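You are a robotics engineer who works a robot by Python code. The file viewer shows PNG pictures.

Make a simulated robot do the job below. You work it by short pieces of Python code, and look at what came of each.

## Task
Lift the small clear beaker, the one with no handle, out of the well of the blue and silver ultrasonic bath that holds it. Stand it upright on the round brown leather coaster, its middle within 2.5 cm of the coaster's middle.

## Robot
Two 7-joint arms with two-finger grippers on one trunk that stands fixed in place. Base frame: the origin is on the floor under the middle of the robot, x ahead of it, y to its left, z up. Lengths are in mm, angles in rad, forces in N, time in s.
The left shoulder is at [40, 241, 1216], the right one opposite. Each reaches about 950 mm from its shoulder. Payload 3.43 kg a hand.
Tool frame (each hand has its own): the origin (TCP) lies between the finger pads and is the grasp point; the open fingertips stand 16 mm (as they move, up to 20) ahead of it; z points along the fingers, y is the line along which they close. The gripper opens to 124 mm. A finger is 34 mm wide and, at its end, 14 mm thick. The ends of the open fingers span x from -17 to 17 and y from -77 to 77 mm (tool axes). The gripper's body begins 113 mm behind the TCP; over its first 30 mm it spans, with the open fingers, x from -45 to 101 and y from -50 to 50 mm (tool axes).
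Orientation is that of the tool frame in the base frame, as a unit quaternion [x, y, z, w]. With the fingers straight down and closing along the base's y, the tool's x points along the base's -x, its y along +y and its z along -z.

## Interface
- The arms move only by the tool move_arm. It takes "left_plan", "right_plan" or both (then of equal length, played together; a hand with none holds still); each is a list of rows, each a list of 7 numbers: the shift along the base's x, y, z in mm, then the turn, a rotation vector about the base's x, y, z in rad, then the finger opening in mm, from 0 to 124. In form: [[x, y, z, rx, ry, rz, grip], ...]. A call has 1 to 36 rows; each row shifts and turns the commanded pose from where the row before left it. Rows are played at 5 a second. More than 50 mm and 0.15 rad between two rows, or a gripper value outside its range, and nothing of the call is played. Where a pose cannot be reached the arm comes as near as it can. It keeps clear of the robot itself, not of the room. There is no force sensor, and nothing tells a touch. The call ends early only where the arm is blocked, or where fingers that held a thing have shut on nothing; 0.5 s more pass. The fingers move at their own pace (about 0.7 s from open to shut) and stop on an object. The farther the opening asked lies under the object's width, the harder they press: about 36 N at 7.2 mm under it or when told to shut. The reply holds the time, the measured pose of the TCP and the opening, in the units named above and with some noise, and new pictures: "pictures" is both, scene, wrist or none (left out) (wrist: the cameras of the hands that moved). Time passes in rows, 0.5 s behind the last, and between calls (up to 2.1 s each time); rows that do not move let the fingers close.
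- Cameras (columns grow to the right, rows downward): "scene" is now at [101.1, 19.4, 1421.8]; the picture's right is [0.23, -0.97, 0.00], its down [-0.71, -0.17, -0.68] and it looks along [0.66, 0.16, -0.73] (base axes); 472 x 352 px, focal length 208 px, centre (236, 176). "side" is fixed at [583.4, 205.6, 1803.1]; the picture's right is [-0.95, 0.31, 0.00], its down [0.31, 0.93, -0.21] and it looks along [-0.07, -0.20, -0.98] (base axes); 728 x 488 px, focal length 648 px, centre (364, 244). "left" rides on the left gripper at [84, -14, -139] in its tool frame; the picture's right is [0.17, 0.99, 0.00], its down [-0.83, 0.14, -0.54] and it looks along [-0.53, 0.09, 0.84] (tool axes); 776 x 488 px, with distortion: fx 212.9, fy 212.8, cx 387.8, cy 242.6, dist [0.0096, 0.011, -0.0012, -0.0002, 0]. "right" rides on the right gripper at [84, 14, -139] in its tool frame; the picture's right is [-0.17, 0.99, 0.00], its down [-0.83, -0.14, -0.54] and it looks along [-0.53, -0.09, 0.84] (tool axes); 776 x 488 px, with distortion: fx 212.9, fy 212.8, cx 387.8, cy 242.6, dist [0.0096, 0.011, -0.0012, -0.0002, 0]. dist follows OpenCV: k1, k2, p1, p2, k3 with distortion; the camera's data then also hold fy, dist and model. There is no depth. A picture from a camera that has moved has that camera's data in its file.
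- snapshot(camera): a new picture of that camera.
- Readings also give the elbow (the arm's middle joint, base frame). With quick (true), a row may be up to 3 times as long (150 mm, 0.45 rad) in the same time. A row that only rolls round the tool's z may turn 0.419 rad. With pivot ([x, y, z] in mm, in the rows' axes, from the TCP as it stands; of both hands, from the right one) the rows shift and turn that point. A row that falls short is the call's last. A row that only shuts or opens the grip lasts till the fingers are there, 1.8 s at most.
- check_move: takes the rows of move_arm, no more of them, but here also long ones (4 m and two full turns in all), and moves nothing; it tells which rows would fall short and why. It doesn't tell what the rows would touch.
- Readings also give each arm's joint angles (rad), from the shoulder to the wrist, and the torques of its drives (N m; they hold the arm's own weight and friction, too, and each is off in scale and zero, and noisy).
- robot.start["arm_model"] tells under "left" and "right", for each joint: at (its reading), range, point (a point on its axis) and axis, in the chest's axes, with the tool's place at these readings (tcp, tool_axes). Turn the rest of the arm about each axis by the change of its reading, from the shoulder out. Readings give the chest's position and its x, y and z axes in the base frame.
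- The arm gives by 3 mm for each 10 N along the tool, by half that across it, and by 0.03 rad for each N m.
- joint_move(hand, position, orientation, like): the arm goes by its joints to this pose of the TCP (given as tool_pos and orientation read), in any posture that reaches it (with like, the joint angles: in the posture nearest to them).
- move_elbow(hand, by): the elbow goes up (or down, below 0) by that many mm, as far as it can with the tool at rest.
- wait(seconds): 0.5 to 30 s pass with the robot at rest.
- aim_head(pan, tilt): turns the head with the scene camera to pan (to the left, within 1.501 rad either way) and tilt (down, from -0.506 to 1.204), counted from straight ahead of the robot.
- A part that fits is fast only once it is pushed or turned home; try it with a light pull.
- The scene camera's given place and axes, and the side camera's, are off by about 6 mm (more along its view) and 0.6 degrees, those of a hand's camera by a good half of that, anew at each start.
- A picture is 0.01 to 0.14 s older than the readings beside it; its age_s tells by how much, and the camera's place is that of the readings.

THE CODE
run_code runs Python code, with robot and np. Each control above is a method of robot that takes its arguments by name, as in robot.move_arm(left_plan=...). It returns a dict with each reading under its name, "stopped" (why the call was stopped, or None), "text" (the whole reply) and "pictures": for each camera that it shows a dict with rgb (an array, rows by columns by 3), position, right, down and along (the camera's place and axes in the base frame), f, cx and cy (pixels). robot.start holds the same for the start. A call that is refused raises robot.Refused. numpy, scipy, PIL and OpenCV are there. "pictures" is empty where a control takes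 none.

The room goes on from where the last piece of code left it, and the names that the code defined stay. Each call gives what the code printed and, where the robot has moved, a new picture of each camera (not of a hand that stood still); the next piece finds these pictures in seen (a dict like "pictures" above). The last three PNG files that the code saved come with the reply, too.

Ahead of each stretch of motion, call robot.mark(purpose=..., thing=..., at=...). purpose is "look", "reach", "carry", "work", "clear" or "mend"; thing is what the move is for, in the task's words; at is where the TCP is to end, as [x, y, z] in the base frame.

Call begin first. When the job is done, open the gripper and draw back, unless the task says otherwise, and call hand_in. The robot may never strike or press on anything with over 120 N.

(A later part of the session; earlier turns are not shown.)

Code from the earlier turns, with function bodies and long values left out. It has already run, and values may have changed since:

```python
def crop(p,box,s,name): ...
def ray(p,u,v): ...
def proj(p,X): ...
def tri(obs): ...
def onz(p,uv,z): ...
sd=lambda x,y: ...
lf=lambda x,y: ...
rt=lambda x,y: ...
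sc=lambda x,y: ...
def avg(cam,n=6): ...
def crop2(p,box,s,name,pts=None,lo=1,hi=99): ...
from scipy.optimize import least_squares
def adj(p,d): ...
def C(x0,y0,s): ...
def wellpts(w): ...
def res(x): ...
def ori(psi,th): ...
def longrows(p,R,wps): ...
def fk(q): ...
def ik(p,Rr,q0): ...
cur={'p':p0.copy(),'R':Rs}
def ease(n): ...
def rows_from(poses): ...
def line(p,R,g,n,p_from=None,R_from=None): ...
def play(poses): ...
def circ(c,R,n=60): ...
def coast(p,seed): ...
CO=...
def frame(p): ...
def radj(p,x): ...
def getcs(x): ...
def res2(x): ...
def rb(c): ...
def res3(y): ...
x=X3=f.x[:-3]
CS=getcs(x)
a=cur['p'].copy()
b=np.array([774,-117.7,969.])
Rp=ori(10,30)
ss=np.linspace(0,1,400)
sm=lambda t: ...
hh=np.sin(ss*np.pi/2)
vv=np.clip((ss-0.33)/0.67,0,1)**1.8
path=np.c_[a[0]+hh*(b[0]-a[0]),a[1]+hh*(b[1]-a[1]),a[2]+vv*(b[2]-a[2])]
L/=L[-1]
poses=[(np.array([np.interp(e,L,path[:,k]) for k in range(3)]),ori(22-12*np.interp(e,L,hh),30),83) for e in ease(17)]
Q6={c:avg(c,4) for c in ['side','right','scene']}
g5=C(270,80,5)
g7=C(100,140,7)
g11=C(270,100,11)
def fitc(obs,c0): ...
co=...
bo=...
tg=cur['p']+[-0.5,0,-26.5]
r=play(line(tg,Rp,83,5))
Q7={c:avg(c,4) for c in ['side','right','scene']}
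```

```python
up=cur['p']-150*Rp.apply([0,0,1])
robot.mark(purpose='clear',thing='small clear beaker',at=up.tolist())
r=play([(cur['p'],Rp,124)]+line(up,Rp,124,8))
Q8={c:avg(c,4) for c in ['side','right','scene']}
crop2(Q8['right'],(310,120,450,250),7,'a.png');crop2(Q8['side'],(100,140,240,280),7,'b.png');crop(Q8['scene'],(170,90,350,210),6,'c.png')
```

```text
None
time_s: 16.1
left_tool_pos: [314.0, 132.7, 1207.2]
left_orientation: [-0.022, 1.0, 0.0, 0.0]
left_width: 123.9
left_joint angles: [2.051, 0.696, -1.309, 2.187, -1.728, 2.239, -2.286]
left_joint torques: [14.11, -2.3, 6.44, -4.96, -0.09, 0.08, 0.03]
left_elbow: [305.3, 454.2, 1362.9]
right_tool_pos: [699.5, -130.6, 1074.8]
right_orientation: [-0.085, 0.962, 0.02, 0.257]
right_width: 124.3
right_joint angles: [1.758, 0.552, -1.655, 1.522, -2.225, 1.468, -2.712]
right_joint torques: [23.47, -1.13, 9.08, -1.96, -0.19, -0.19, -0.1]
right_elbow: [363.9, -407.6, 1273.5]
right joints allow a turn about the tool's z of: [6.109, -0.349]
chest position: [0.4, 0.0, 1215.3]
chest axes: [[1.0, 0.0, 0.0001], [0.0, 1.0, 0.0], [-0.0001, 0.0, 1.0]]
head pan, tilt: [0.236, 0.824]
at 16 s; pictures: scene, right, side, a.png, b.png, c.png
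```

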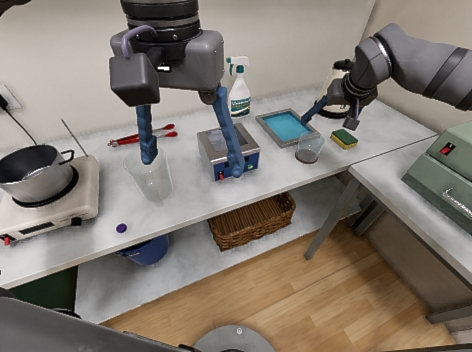

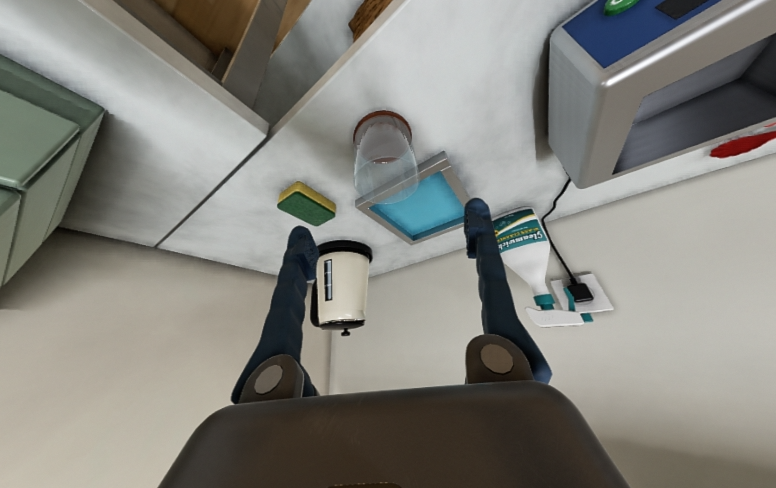

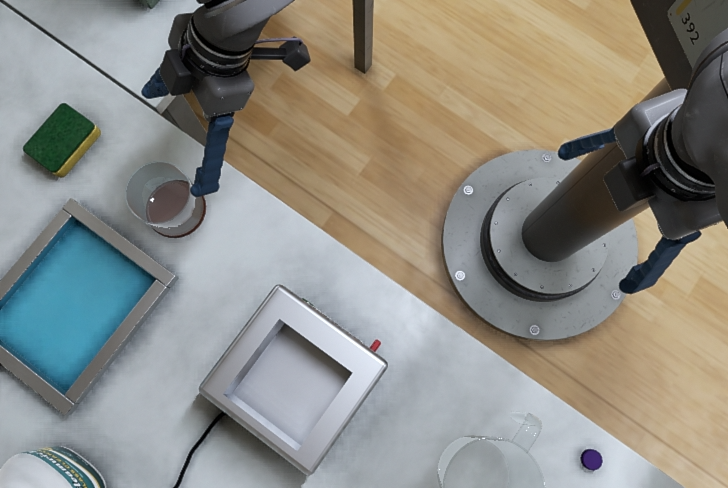

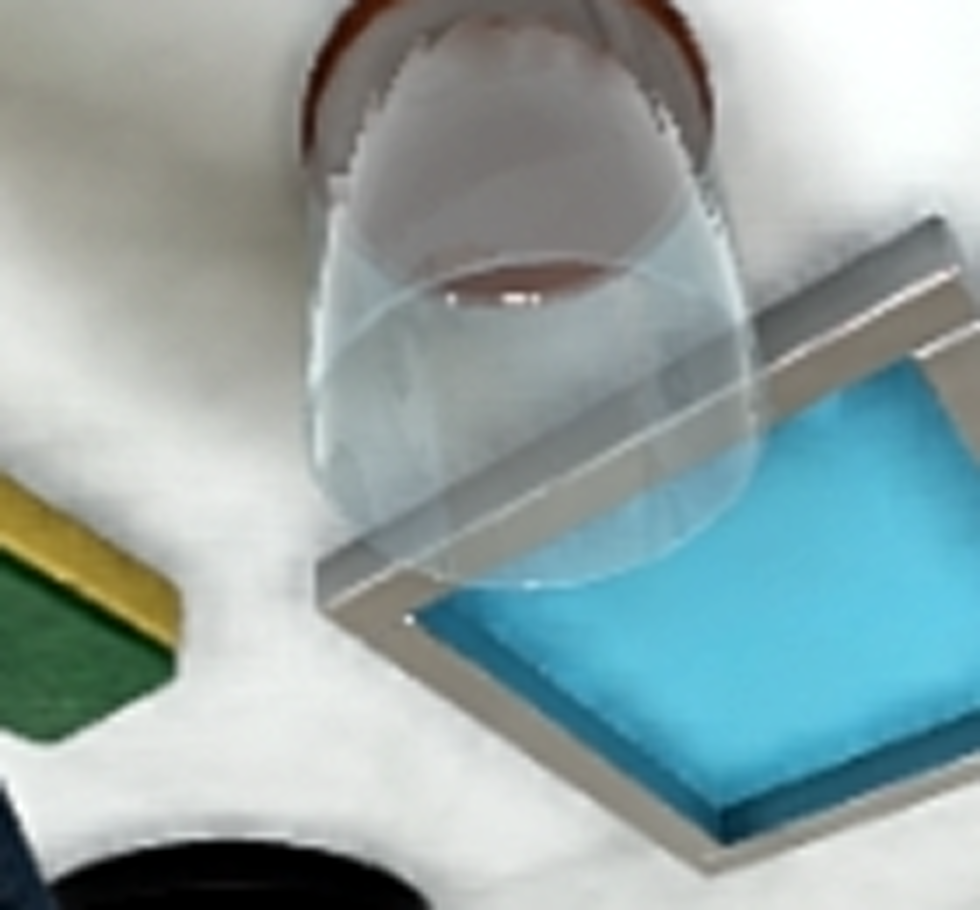

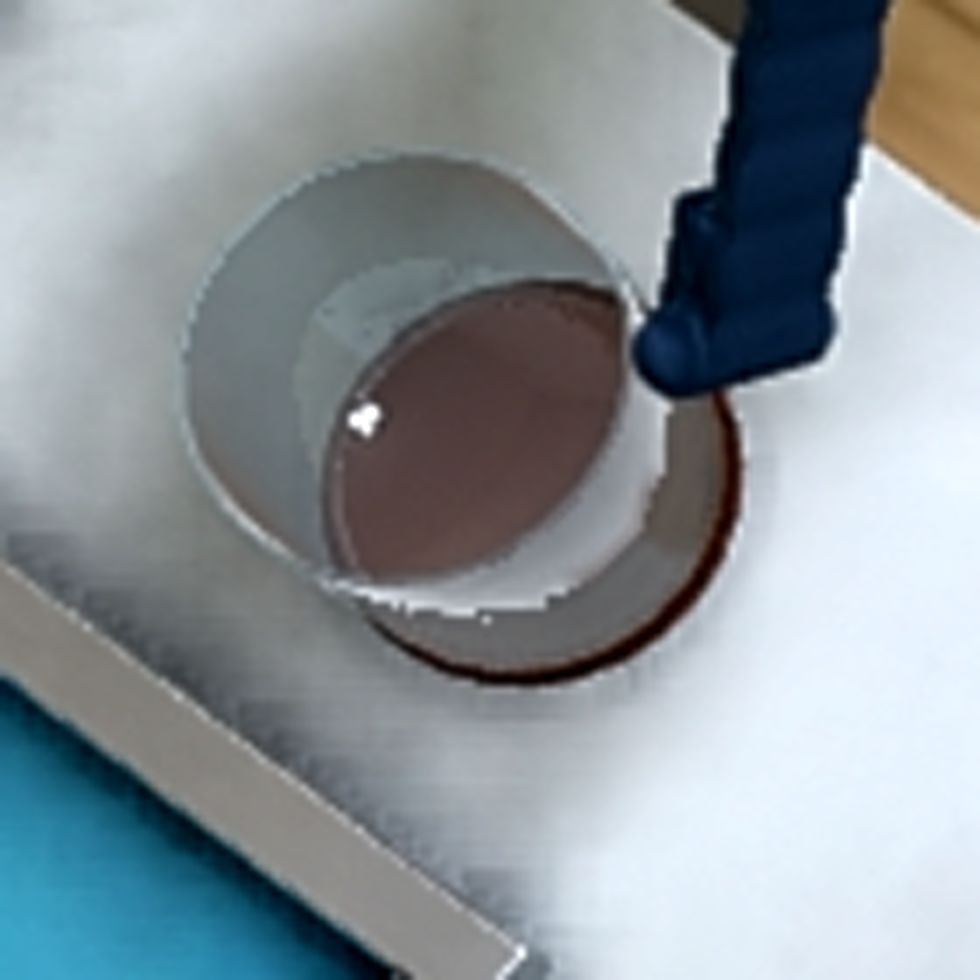

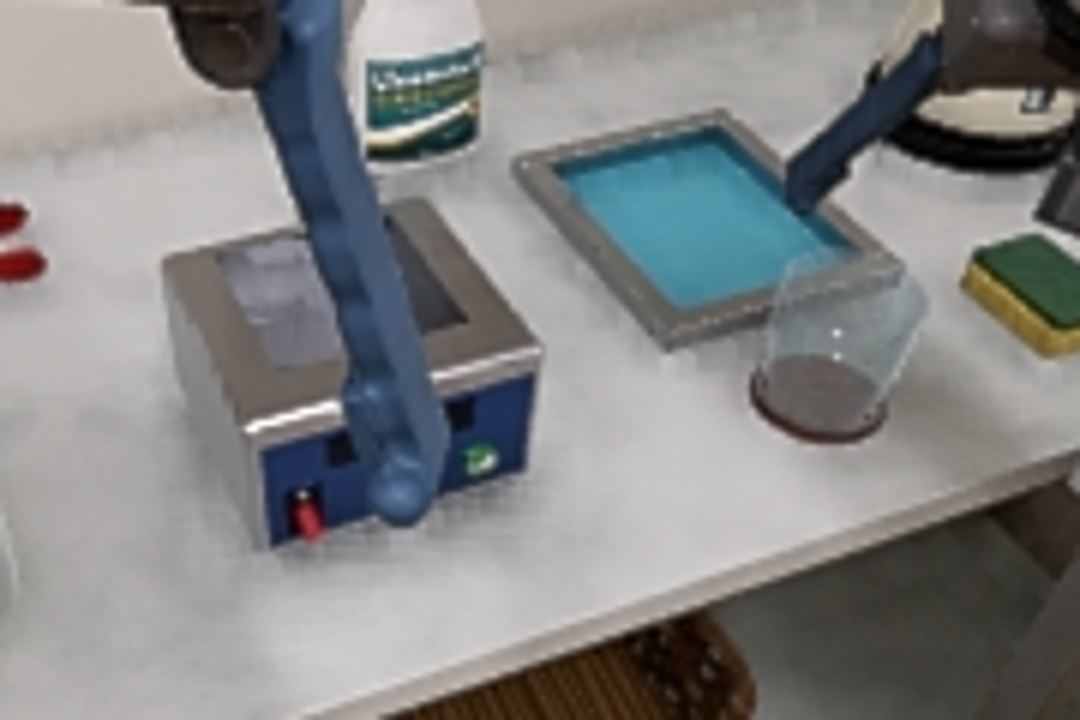

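```python
CS['r8']=radj(Q8['right'],X3);k7=C(310,120,7)
ro={'side':[g7(*a) for a in [(180,370),(215,260),(310,172),(420,148),(530,180),(610,270),(630,360),(585,480),(500,555),(400,583),(290,555),(205,470)]],'r8':[k7(*a) for a in [(305,440),(350,335),(440,272),(560,250),(690,290),(765,410),(710,520),(540,590),(400,568),(325,505)]]}
c,e=fitc(ro,[771,-119,948,45]);print(c,e,'offset',np.linalg.norm(c[:2]-[771.3,-119.1]))
```

```text
[ 771.422 -119.872  946.782   44.267] 0.9419841241670424 offset 0.7813242769364891
at 16 s; pictures: none, as the robot has not moved
```

Request:
hand_in()

```text
Handed in.
```

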